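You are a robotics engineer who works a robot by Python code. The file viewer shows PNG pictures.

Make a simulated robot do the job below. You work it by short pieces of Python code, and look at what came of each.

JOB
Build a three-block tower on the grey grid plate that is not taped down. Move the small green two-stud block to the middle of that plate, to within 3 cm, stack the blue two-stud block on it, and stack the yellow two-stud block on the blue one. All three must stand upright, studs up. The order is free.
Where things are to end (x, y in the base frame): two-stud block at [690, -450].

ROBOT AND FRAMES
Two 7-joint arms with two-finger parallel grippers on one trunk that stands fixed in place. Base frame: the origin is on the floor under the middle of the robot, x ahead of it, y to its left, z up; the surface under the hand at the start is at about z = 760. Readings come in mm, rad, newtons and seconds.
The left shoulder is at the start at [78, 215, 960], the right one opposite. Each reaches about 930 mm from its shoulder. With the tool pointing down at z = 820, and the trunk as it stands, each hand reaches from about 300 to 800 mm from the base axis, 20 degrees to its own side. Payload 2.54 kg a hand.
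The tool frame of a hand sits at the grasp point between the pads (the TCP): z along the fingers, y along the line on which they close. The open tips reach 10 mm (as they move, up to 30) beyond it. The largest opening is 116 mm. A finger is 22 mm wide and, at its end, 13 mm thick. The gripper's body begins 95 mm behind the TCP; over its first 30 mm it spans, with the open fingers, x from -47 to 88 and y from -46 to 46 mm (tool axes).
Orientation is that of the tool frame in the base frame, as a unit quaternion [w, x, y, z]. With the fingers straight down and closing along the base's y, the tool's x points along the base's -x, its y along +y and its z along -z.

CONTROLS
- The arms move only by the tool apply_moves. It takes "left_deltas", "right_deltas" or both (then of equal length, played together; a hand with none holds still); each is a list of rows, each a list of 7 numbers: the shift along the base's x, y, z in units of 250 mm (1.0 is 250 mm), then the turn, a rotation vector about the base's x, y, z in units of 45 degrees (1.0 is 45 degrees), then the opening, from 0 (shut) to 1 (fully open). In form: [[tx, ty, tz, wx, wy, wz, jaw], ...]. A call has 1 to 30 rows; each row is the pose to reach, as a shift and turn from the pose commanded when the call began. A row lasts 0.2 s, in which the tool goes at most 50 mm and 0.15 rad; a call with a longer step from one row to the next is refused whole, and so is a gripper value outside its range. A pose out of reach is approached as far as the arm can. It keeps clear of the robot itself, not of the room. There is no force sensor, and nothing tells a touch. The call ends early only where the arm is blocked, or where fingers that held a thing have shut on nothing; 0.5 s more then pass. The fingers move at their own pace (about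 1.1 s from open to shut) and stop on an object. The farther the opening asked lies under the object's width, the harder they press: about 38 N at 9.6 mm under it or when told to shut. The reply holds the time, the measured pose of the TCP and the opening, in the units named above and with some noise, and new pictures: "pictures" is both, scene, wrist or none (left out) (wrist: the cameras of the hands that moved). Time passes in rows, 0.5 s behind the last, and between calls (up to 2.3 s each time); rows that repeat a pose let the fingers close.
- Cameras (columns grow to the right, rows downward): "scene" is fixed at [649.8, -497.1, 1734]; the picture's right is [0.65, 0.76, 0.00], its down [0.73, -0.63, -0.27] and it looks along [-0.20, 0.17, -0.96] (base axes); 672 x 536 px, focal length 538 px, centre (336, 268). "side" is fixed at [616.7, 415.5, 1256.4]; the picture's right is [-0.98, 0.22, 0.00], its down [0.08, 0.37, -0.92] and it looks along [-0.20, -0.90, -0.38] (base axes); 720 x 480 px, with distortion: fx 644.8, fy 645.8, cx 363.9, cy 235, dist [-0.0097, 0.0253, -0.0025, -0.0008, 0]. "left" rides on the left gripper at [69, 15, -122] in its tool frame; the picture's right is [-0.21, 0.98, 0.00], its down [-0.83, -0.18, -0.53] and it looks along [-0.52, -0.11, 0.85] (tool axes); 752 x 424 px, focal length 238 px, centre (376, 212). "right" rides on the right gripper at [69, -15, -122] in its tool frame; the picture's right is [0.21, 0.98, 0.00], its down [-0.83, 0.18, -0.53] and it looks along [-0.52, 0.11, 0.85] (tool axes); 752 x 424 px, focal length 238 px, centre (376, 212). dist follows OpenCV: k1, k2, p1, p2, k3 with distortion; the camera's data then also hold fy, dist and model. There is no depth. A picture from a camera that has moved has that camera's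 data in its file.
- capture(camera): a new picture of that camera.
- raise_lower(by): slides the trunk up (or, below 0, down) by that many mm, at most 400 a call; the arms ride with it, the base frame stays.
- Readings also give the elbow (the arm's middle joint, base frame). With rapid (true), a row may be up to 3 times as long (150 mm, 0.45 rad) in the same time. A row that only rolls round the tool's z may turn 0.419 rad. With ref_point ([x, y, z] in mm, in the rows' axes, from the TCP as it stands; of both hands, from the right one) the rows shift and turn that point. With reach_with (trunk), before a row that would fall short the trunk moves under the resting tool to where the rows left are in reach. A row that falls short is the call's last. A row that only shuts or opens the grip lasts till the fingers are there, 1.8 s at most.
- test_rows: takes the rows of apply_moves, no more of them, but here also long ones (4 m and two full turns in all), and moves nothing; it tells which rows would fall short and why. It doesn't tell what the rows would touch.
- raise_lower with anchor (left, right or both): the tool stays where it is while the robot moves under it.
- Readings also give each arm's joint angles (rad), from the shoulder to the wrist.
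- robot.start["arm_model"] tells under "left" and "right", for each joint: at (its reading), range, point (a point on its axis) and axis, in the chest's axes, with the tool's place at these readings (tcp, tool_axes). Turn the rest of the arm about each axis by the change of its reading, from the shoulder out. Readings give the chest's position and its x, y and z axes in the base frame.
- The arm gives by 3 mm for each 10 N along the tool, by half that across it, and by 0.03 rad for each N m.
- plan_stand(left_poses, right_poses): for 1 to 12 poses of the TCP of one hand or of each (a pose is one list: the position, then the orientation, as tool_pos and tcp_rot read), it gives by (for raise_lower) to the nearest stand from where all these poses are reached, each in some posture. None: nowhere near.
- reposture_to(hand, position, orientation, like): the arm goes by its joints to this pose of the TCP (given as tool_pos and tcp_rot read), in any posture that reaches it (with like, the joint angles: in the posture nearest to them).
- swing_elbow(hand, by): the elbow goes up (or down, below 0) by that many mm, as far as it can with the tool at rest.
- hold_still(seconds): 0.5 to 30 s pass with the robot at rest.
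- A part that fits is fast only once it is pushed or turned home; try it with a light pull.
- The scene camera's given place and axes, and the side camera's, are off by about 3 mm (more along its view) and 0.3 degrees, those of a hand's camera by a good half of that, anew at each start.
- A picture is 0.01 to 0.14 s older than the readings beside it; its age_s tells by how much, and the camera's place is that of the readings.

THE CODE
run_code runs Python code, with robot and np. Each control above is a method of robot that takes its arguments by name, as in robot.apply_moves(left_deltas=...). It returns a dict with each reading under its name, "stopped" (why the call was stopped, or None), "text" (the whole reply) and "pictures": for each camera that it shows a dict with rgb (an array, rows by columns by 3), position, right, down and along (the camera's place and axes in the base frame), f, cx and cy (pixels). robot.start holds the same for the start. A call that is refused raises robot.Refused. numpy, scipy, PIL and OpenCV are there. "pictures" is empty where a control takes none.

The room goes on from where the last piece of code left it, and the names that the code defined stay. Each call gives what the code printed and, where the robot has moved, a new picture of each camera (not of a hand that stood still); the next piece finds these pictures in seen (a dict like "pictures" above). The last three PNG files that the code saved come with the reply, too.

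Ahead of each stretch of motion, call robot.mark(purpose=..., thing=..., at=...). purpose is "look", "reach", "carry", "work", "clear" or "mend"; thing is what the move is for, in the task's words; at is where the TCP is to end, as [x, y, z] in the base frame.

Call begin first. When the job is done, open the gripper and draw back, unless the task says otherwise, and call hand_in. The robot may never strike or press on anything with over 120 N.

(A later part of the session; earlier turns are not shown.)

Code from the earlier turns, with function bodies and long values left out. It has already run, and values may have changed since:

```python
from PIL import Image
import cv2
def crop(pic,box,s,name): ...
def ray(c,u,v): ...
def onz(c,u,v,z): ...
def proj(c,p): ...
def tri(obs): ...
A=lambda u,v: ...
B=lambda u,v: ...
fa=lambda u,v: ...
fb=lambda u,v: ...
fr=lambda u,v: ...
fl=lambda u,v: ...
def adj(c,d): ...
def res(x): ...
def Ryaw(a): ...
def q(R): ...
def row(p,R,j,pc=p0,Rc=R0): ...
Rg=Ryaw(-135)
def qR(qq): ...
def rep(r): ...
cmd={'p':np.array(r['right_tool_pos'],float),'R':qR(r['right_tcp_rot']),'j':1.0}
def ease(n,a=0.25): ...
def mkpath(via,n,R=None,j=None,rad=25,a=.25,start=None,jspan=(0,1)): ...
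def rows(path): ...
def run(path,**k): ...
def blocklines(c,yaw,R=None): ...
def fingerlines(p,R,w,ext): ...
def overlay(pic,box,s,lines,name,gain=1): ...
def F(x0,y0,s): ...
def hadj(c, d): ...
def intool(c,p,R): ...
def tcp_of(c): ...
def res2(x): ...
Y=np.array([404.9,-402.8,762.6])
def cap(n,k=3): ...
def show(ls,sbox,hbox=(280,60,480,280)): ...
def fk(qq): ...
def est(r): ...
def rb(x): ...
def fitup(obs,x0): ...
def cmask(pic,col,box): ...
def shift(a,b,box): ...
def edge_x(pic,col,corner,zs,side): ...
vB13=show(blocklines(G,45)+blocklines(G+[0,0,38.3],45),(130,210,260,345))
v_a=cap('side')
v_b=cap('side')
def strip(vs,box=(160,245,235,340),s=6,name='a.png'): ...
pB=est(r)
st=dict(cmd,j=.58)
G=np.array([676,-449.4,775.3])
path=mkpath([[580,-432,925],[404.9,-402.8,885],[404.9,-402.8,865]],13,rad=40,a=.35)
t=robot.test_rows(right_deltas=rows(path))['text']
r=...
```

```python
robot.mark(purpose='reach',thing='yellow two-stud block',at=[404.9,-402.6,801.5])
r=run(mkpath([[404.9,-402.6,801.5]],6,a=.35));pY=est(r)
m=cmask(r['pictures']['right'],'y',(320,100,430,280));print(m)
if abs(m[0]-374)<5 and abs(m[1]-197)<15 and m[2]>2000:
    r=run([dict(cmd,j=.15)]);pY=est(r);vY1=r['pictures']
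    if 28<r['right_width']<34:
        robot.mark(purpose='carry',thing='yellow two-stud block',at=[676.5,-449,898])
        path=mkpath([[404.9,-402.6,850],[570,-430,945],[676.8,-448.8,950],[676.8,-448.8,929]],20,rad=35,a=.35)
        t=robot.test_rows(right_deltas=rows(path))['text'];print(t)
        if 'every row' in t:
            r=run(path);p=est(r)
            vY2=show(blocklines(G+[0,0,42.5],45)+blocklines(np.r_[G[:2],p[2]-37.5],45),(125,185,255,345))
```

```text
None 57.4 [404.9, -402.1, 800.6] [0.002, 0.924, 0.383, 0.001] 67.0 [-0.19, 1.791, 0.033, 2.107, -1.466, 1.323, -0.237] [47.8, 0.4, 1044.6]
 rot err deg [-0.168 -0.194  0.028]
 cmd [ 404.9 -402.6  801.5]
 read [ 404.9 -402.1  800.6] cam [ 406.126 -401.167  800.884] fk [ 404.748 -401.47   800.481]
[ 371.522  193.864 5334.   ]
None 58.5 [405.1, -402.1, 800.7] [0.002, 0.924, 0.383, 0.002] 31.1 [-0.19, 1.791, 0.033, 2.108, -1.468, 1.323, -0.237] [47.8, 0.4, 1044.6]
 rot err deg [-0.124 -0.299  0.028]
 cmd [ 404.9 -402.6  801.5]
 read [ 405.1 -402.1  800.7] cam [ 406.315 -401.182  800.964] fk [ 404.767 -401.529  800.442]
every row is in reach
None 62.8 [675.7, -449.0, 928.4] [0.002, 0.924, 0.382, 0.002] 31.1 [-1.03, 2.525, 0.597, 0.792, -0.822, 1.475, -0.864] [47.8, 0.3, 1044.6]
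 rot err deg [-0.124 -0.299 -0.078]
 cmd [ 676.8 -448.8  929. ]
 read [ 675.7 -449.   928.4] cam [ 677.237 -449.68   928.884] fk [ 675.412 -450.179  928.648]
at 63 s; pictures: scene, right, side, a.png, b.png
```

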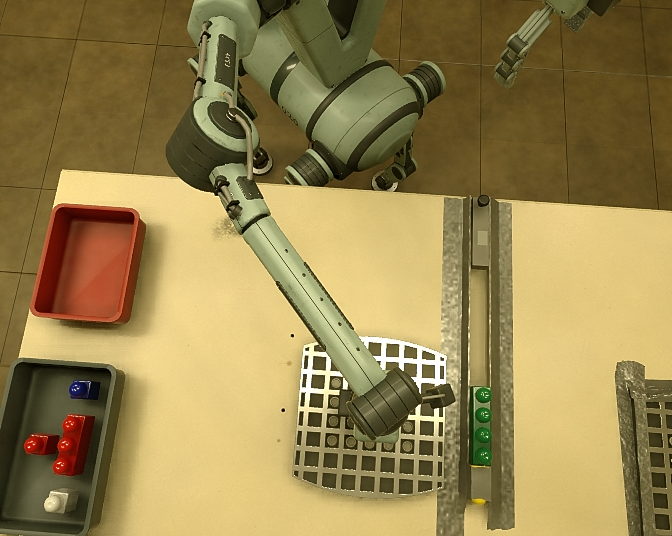

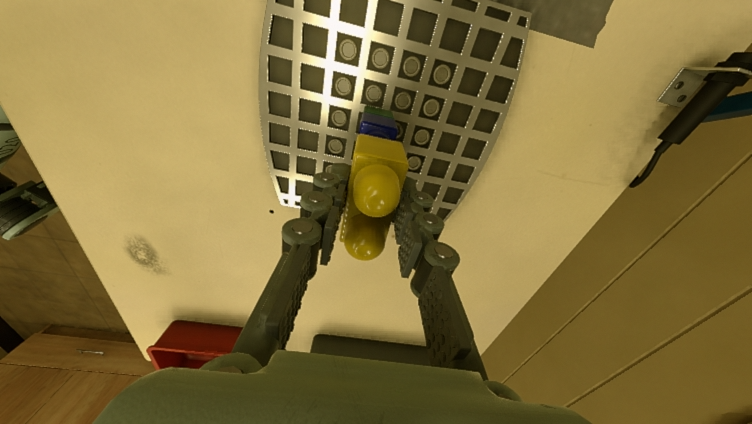

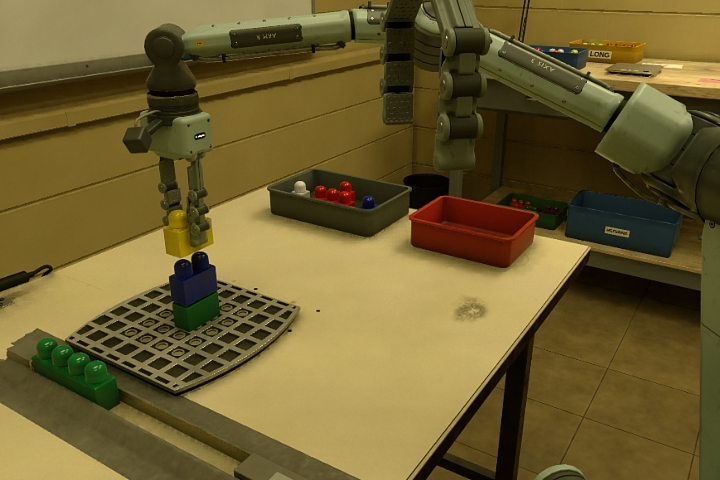

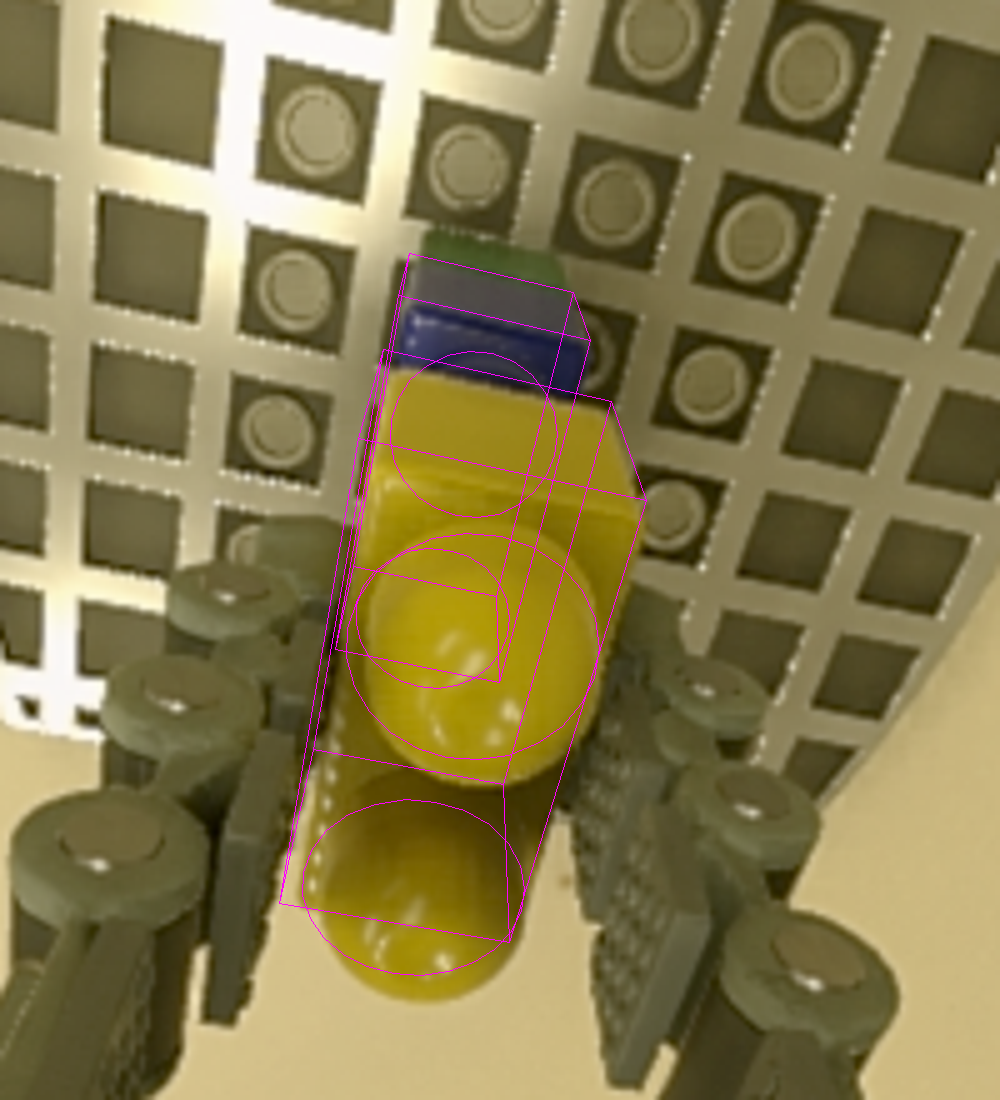

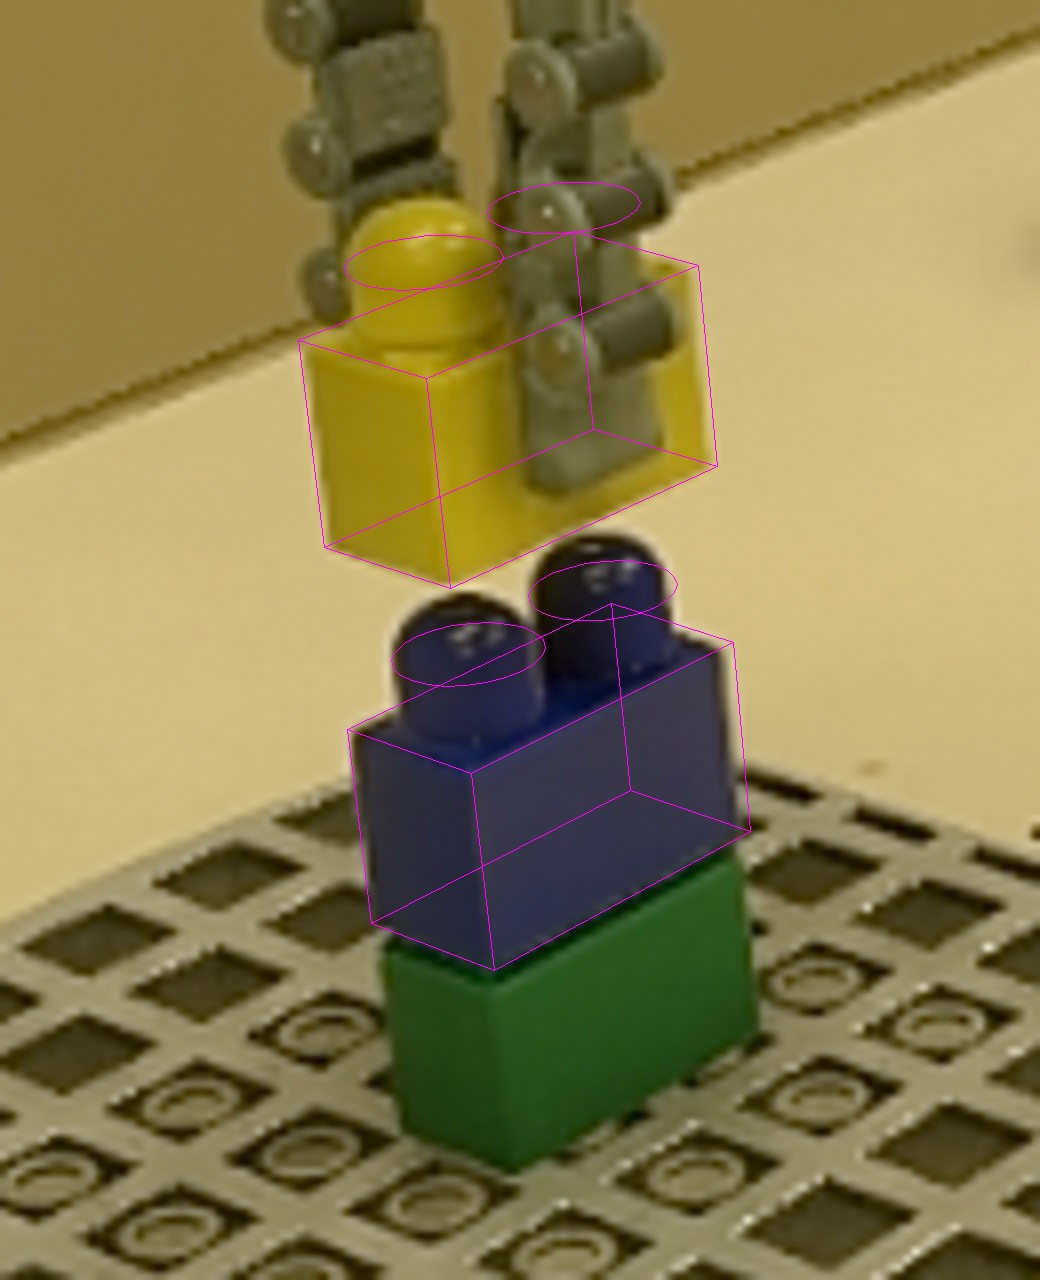

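```python
robot.mark(purpose='carry',thing='yellow two-stud block',at=[676.5,-449,898])
r=run(mkpath([[676.7,-448.9,915],[676.7,-449.2,887]],10,a=.3));p=est(r);print(r['chest axes'][2])
zs=p[2]
if 893<zs<900.5 and not r['stopped']:
    robot.mark(purpose='work',thing='yellow two-stud block',at=[676.5,-449,898])
    r=run(mkpath([[677.9,-449.4,zs-25]],6,a=.25));p=est(r);print(r['chest axes'][2])
vY3={'side':cap('side'),'right':cap('right')}
strip([vY2['side'],vY3['side']],box=(150,195,240,340),s=7)
```

```text
None 65.0 [675.8, -448.9, 895.2] [0.004, 0.924, 0.383, 0.003] 31.1 [-1.066, 2.512, 0.586, 0.834, -0.824, 1.401, -0.852] [47.1, 0.1, 1045.3]
 rot err deg [-0.292 -0.493  0.028]
 cmd [ 676.7 -449.2  887. ]
 read [ 675.8 -448.9  895.2] cam [ 678.321 -449.595  895.671] fk [ 676.411 -449.805  894.546]
[-0.0014, 0.0008, 1.0]
None 66.2 [676.2, -448.9, 893.8] [0.009, 0.924, 0.382, 0.004] 31.1 [-1.087, 2.506, 0.623, 0.827, -0.859, 1.403, -0.84] [44.8, 2.1, 1046.3]
 rot err deg [-0.778 -0.818 -0.078]
 cmd [ 677.9   -449.4    870.435]
 read [ 676.2 -448.9  893.8] cam [ 677.195 -448.894  894.855] fk [ 676.467 -448.12   890.897]
[-0.005, 0.0024, 1.0]
at 66 s; pictures: scene, right, left, side, a.png
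```

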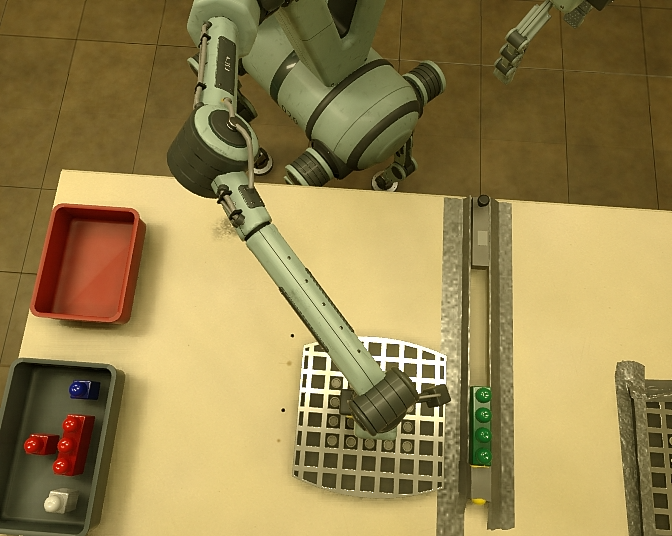

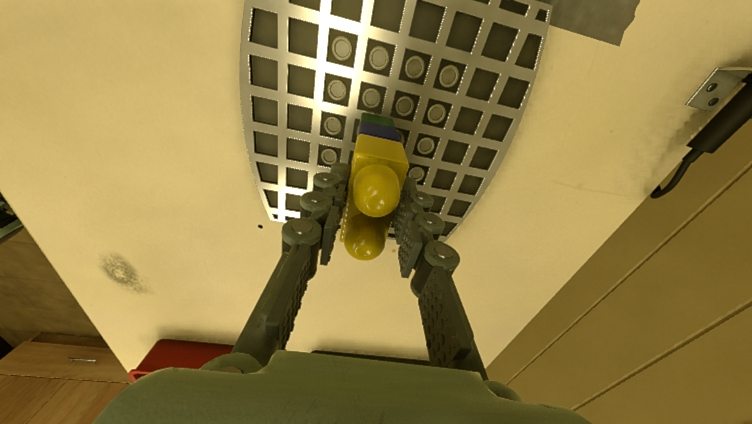

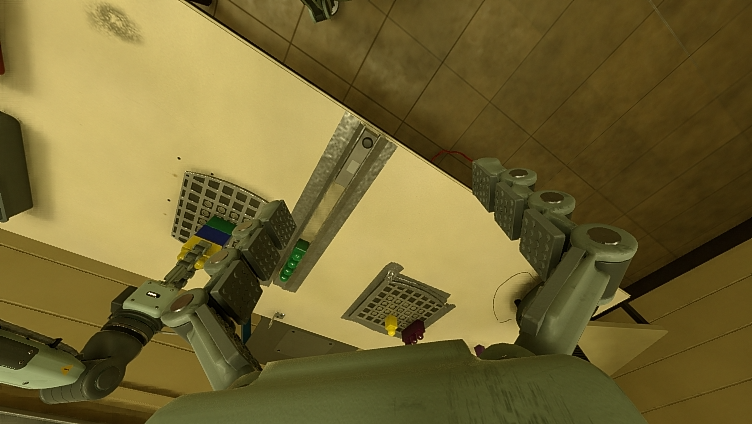

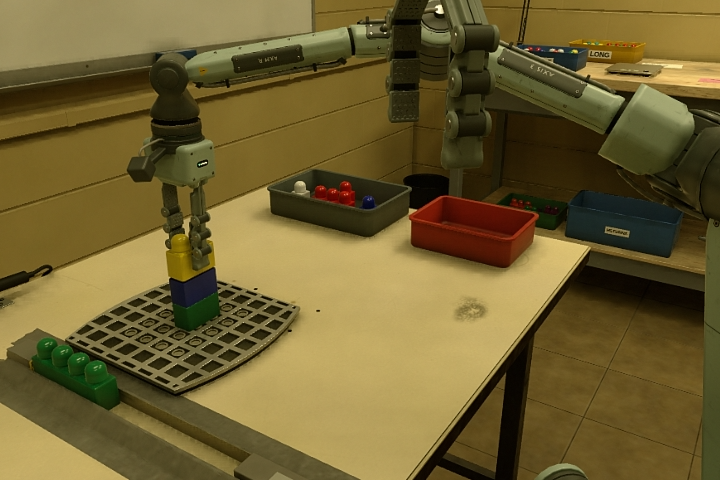

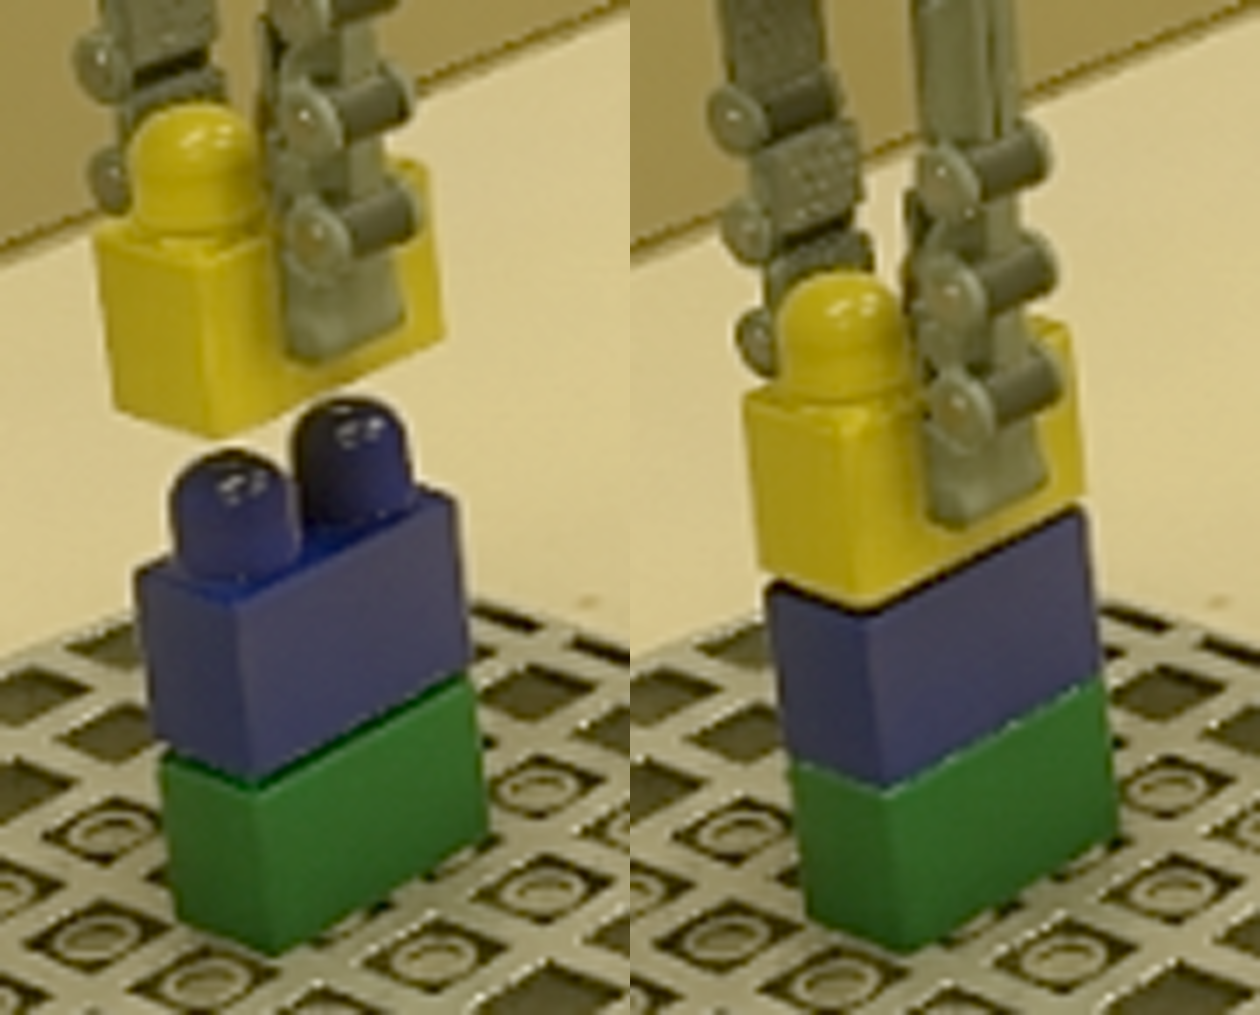

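```python
robot.mark(purpose='work',thing='yellow two-stud block',at=[676.5,-449,890])
r=run(mkpath([[676.7,-449.2,896]],8,a=.35));p=est(r);print(r['chest axes'][2]);v_a=cap('side')
r=run(mkpath([[677.7,-449.9,880]],6,a=.3));p=est(r);print(r['chest axes'][2]);v_b=cap('side')
strip([v_a,v_b],box=(150,215,240,340),s=8)
```

```text
None 68.1 [677.2, -449.5, 895.2] [0.002, 0.924, 0.383, 0.0] 31.1 [-1.079, 2.506, 0.621, 0.822, -0.848, 1.421, -0.848] [46.9, -0.3, 1044.7]
 rot err deg [-0.212 -0.088  0.028]
 cmd [ 676.7 -449.2  896. ]
 read [ 677.2 -449.5  895.2] cam [ 678.425 -449.021  895.3  ] fk [ 676.115 -449.856  894.814]
[0.0, 0.0, 1.0]
None 69.5 [675.7, -449.4, 894.0] [0.004, 0.924, 0.383, 0.005] 31.1 [-1.08, 2.503, 0.618, 0.833, -0.85, 1.403, -0.845] [46.2, 1.0, 1046.2]
 rot err deg [-0.204 -0.705  0.028]
 cmd [ 677.7 -449.9  880. ]
 read [ 675.7 -449.4  894. ] cam [ 678.424 -449.358  896.282] fk [ 676.622 -448.433  892.345]
[-0.0027, 0.0016, 1.0]
at 70 s; pictures: scene, side, a.png
```

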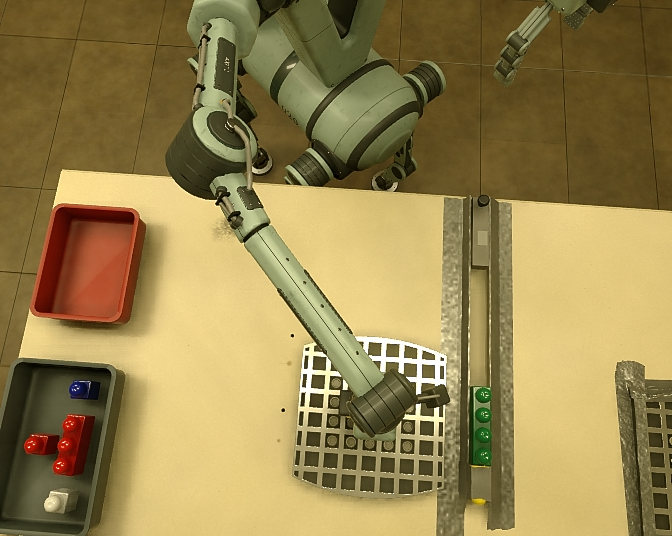

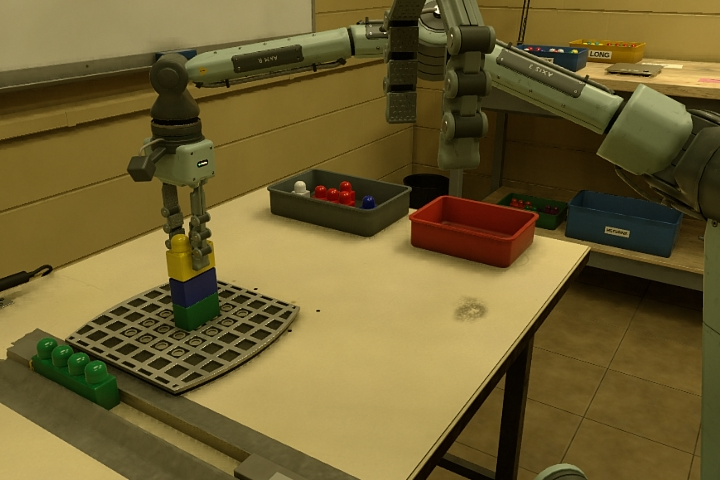

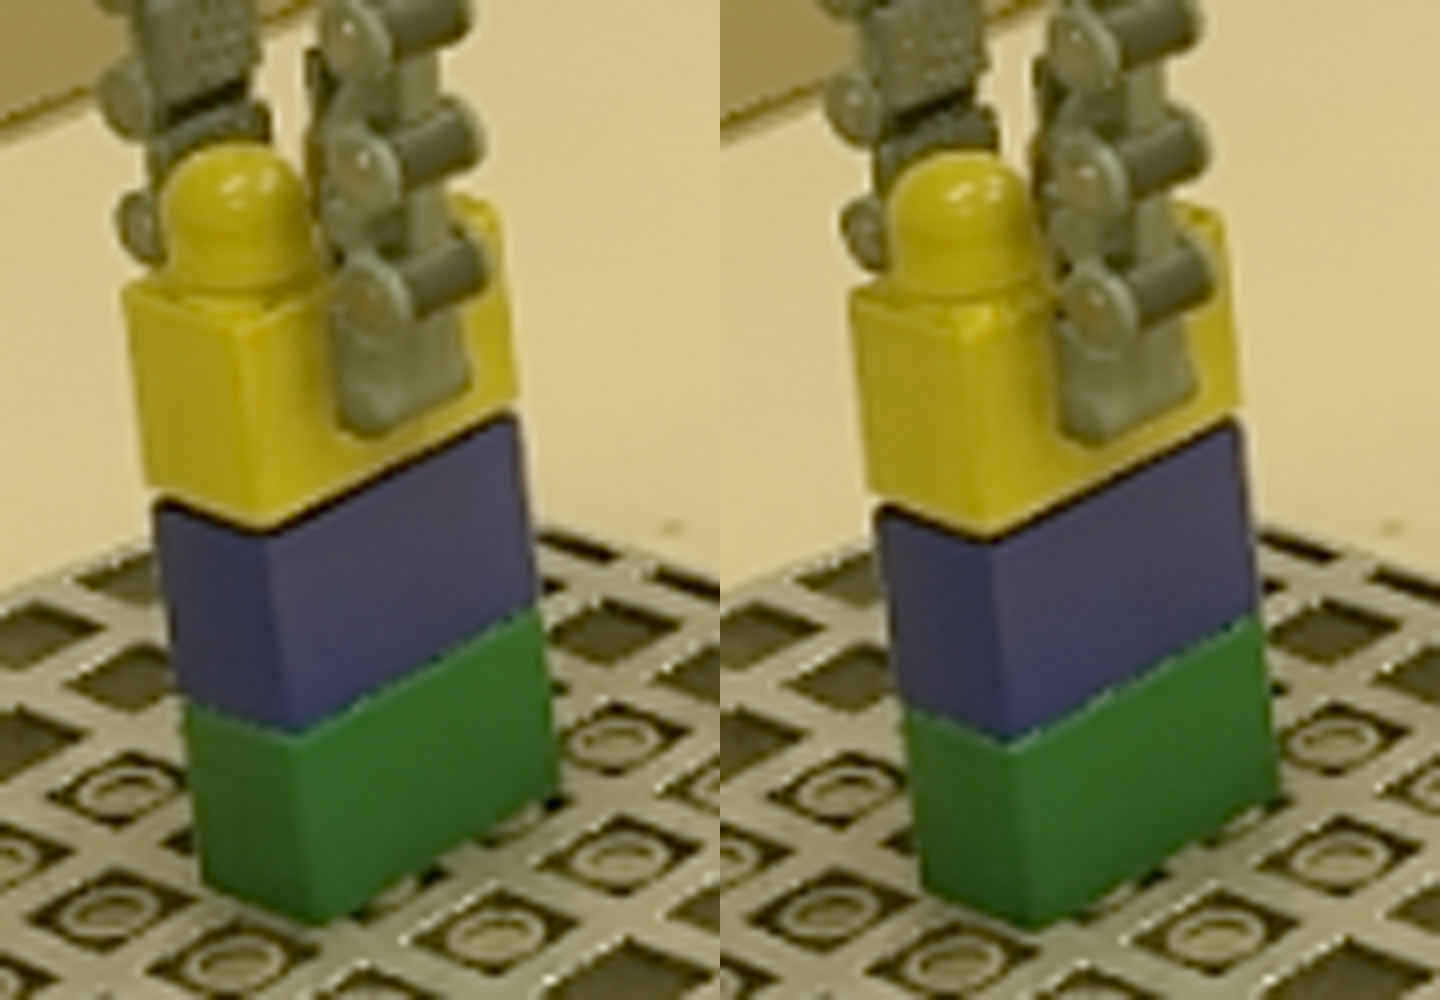

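```python
robot.mark(purpose='work',thing='yellow two-stud block',at=[676.5,-449.3,958])
p1=mkpath([[676.7,-449.2,895.0]],6,a=.35)
st=dict(p1[-1],j=.5)
r=run(p1+[st]+mkpath([[676.4,-449.3,963]],6,a=.35,start=st));est(r)
vY4=show(blocklines(G,45)+blocklines(G+[0,0,38.3],45)+blocklines(G+[0,0,80.8],45),(125,185,255,345),(300,80,460,240))
m=cmask(vY4['right'],'y',(335,110,415,230));print(m)
if abs(m[0]-373)<6 and m[2]>1500:
    r=run([dict(cmd,j=0.)]);est(r)
    vY5=show(blocklines(G+[0,0,80.8],45)+fingerlines(np.array(r['right_tool_pos']),Rg,0,30),(125,165,255,345),(300,80,460,240))
    strip([vY4['side']],box=(150,215,240,340),s=8,name='c.png')
```

```text
None 73.0 [677.7, -449.5, 963.6] [0.001, 0.924, 0.383, 0.002] 58.0 [-1.016, 2.553, 0.616, 0.71, -0.817, 1.557, -0.894] [47.1, 0.1, 1046.3]
 rot err deg [-0.018 -0.256  0.028]
 cmd [ 676.4 -449.3  963. ]
 read [ 677.7 -449.5  963.6] cam [ 677.104 -450.093  964.552] fk [ 676.073 -450.538  964.532]
[ 371.008  156.531 2717.   ]
None 74.2 [677.8, -449.5, 963.3] [0.0, 0.924, 0.383, 0.002] 0.0 [-1.016, 2.553, 0.616, 0.71, -0.817, 1.557, -0.894] [47.2, 0.0, 1046.3]
 rot err deg [ 0.088 -0.212  0.028]
 cmd [ 676.4 -449.3  963. ]
 read [ 677.8 -449.5  963.3] cam [ 677.217 -450.107  964.285] fk [ 676.173 -450.638  964.532]
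at 74 s; pictures: scene, right, side, a.png, b.png, c.png
```

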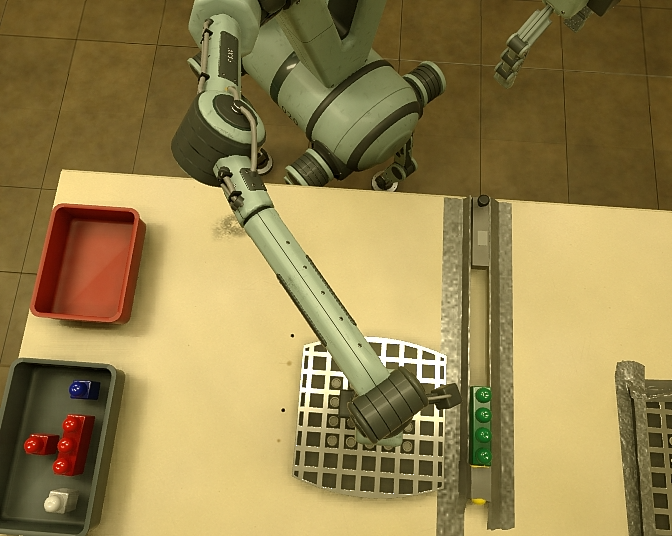

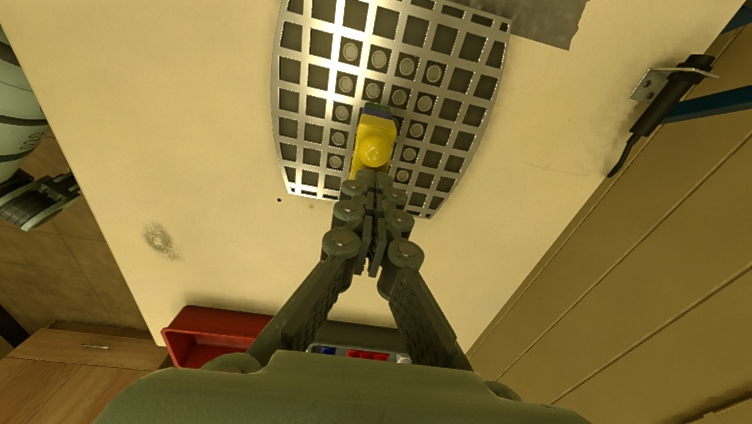

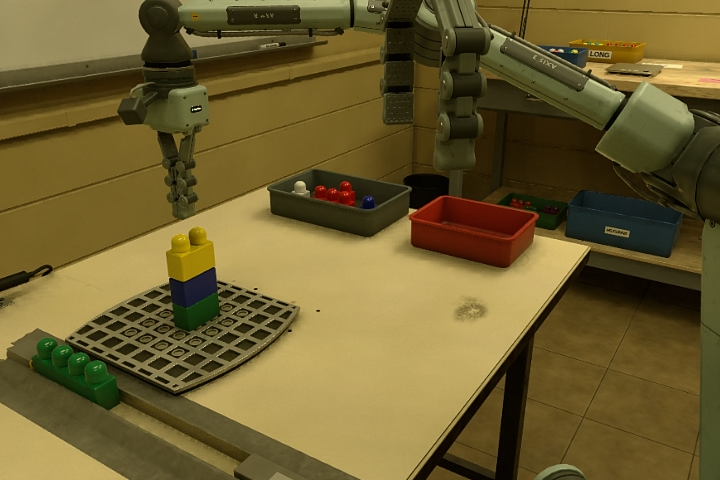

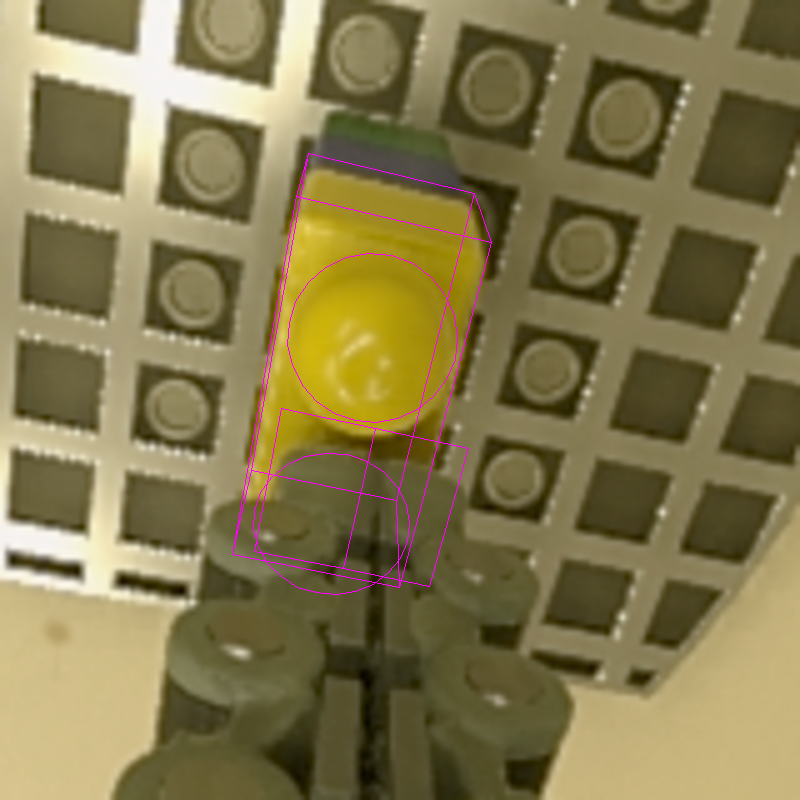

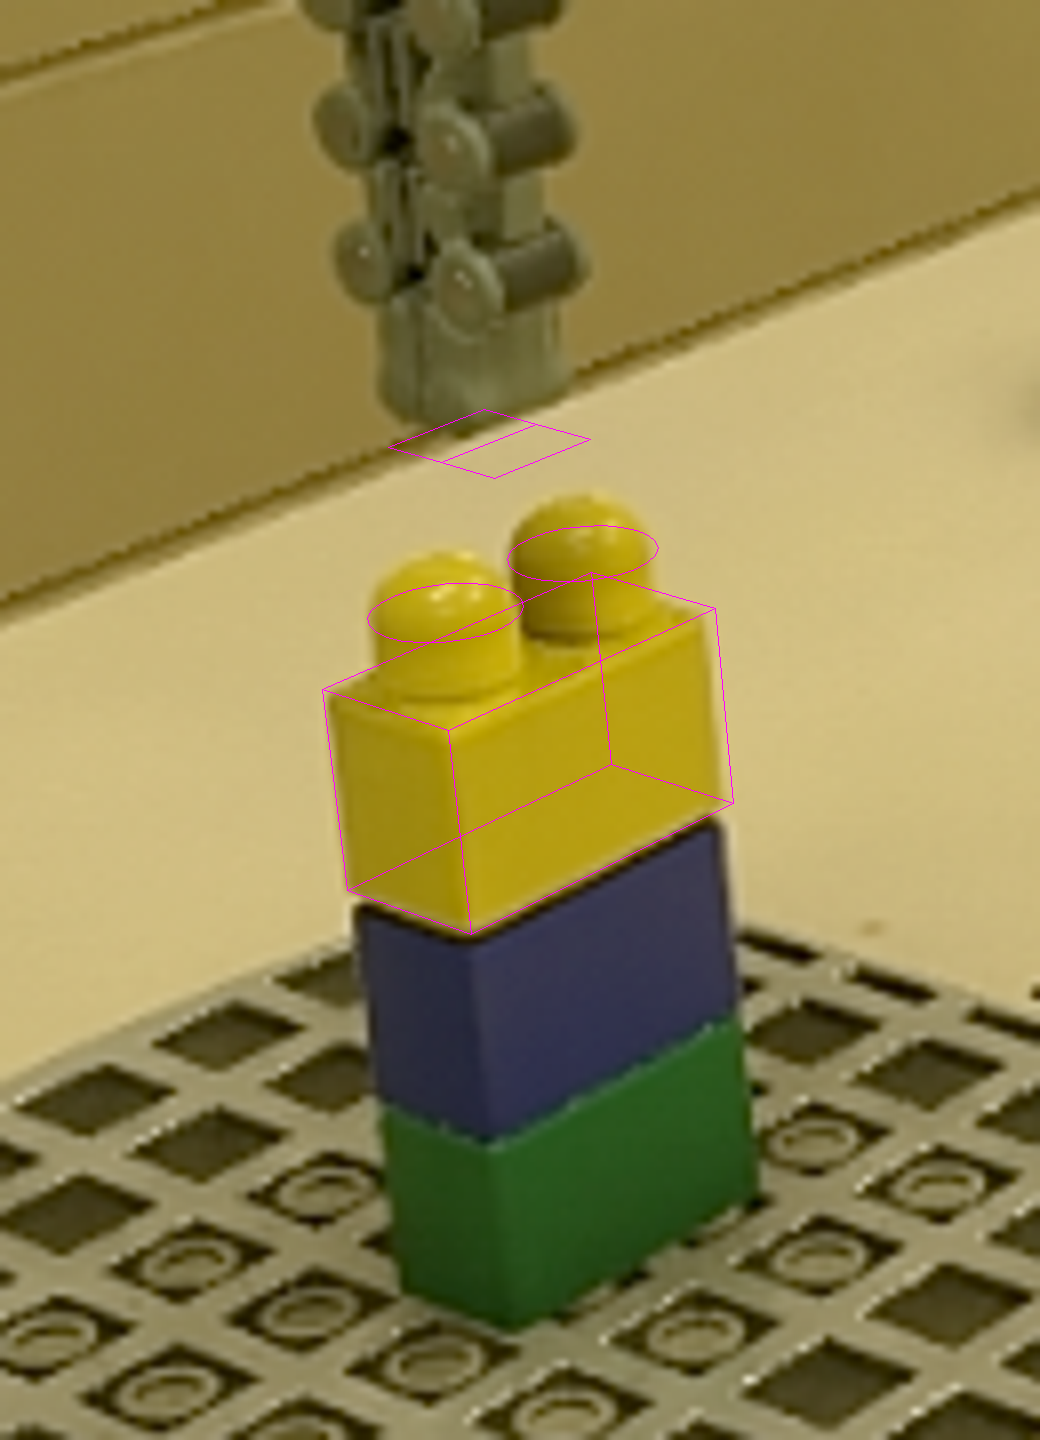

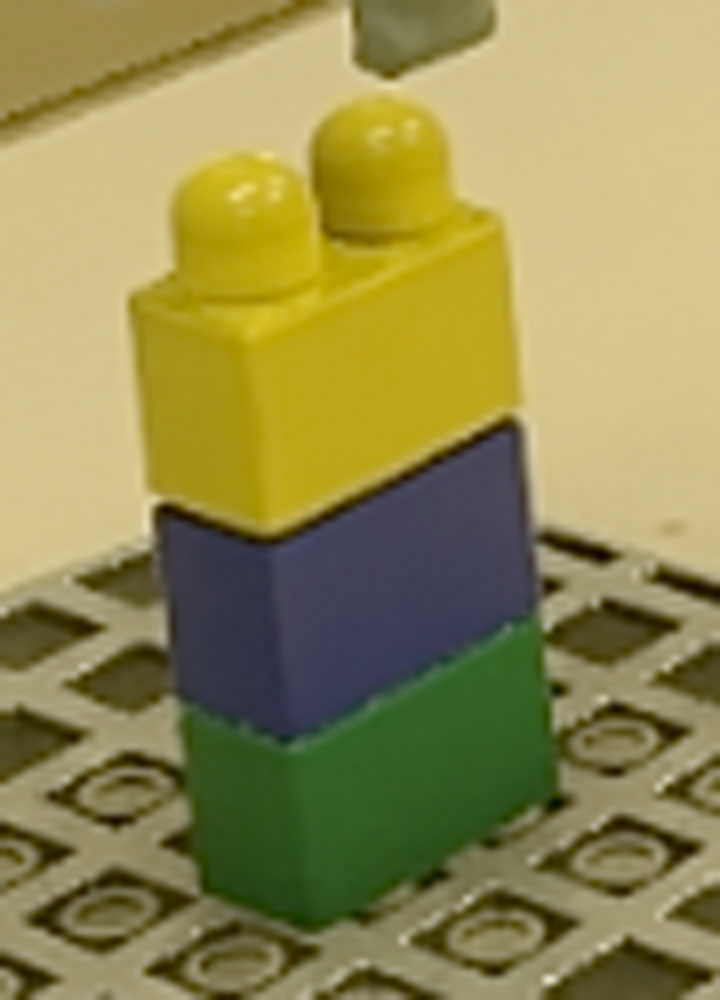

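```python
robot.mark(purpose='work',thing='yellow two-stud block',at=[675.5,-449.3,937])
r=run(mkpath([[675.3,-449.3,948],[675.4,-449.4,934]],8,a=.4));est(r);print(r['chest axes'][2])
vY6={'side':cap('side'),'right':cap('right')}
strip([vY6['side']],box=(145,185,240,340),s=7,name='a.png')
strip([vY6['right']],box=(300,90,460,280),s=5,name='b.png')
```

```text
None 76.0 [674.6, -450.0, 940.8] [0.002, 0.924, 0.383, 0.005] 0.0 [-1.019, 2.525, 0.604, 0.785, -0.822, 1.489, -0.867] [47.1, 1.3, 1046.4]
 rot err deg [ 0.008 -0.617  0.028]
 cmd [ 675.4 -449.4  934. ]
 read [ 674.6 -450.   940.8] cam [ 676.466 -449.394  940.071] fk [ 674.762 -448.532  939.901]
[-0.0012, 0.0008, 1.0]
at 76 s; pictures: scene, right, side, a.png, b.png
```

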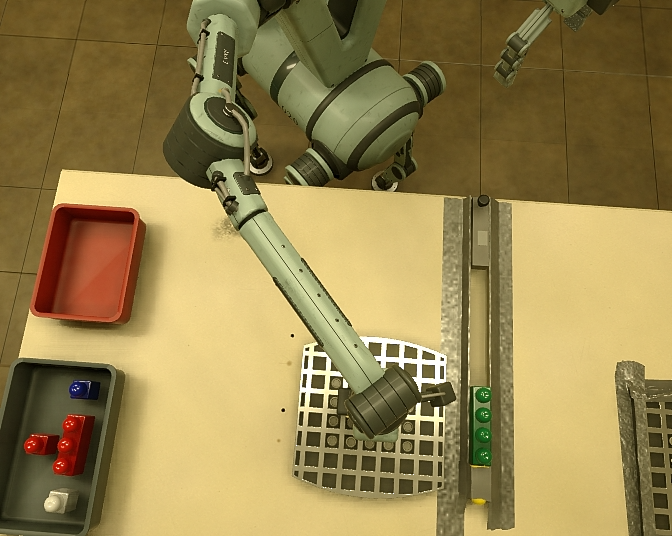

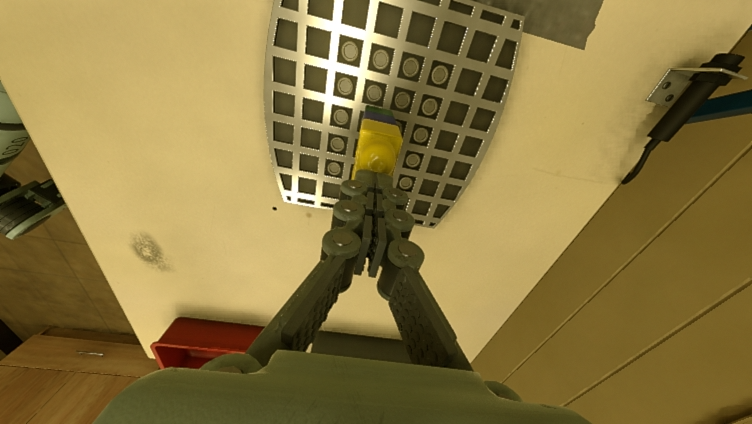

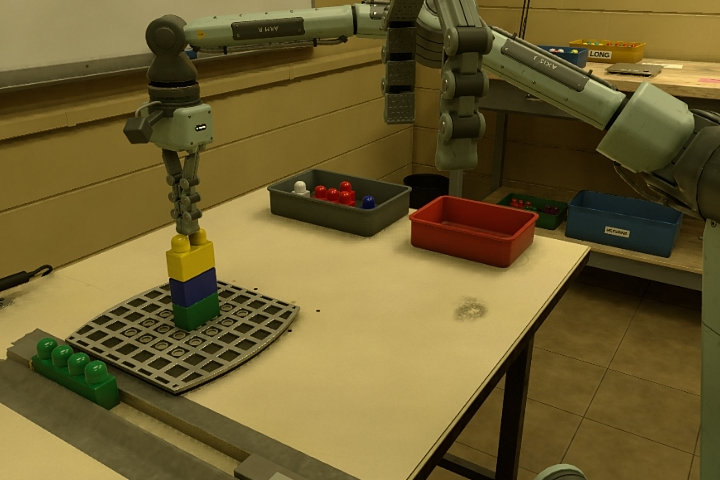

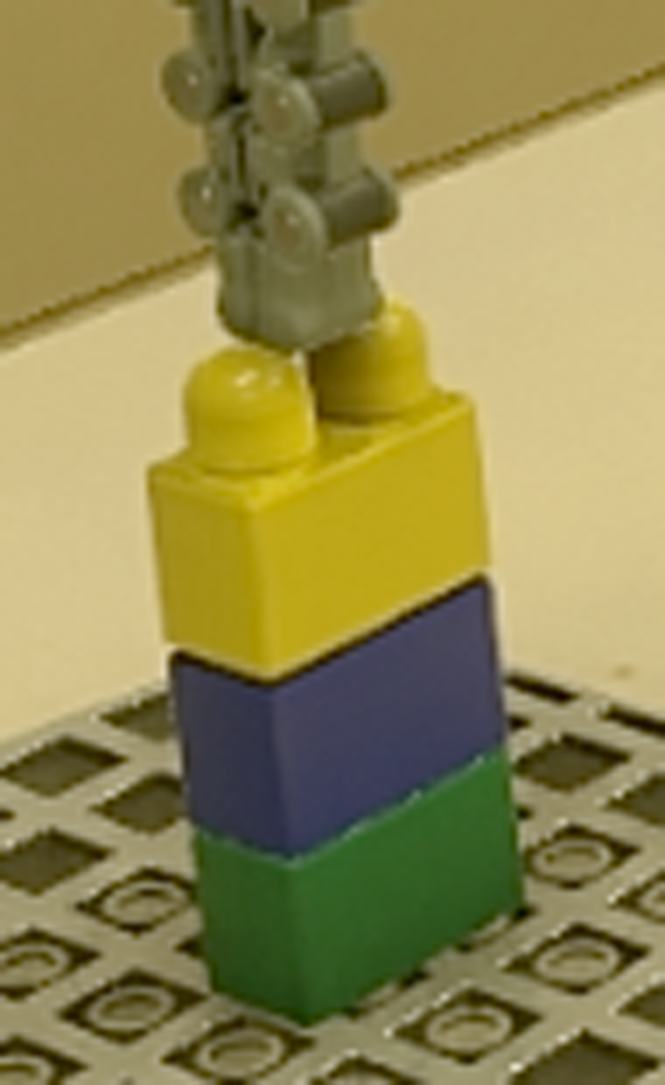

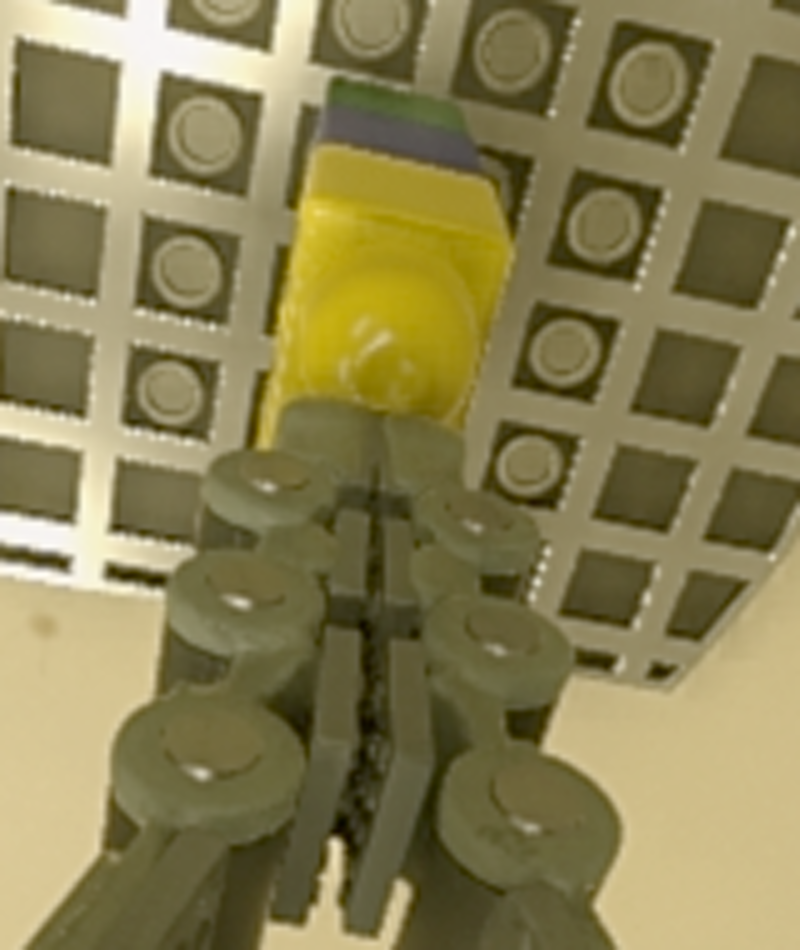

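```python
robot.mark(purpose='work',thing='yellow two-stud block',at=[675.5,-449.5,936.5])
r=run(mkpath([[676.4,-449.9,926.5]],5,a=.3));est(r);print(r['chest axes'][2])
vY7={'side':cap('side'),'right':cap('right')}
strip([vY5['side'],vY6['side'],vY7['side']],box=(155,195,235,340),s=7,name='a.png')
for v in (vY6,vY7): print(shift(vY5['side'],v['side'],(163,244,220,268)))
```

```text
None 77.1 [675.9, -448.7, 940.1] [0.002, 0.924, 0.383, 0.008] 0.0 [-1.026, 2.527, 0.606, 0.778, -0.82, 1.485, -0.871] [47.3, 1.2, 1046.4]
 rot err deg [ 0.139 -0.934  0.028]
 cmd [ 676.4 -449.9  926.5]
 read [ 675.9 -448.7  940.1] cam [ 677.617 -450.005  940.17 ] fk [ 676.849 -448.61   937.966]
[-0.0026, 0.0014, 1.0]
[-0.128  0.033]
[-0.78   0.855]
at 77 s; pictures: scene, side, a.png
```

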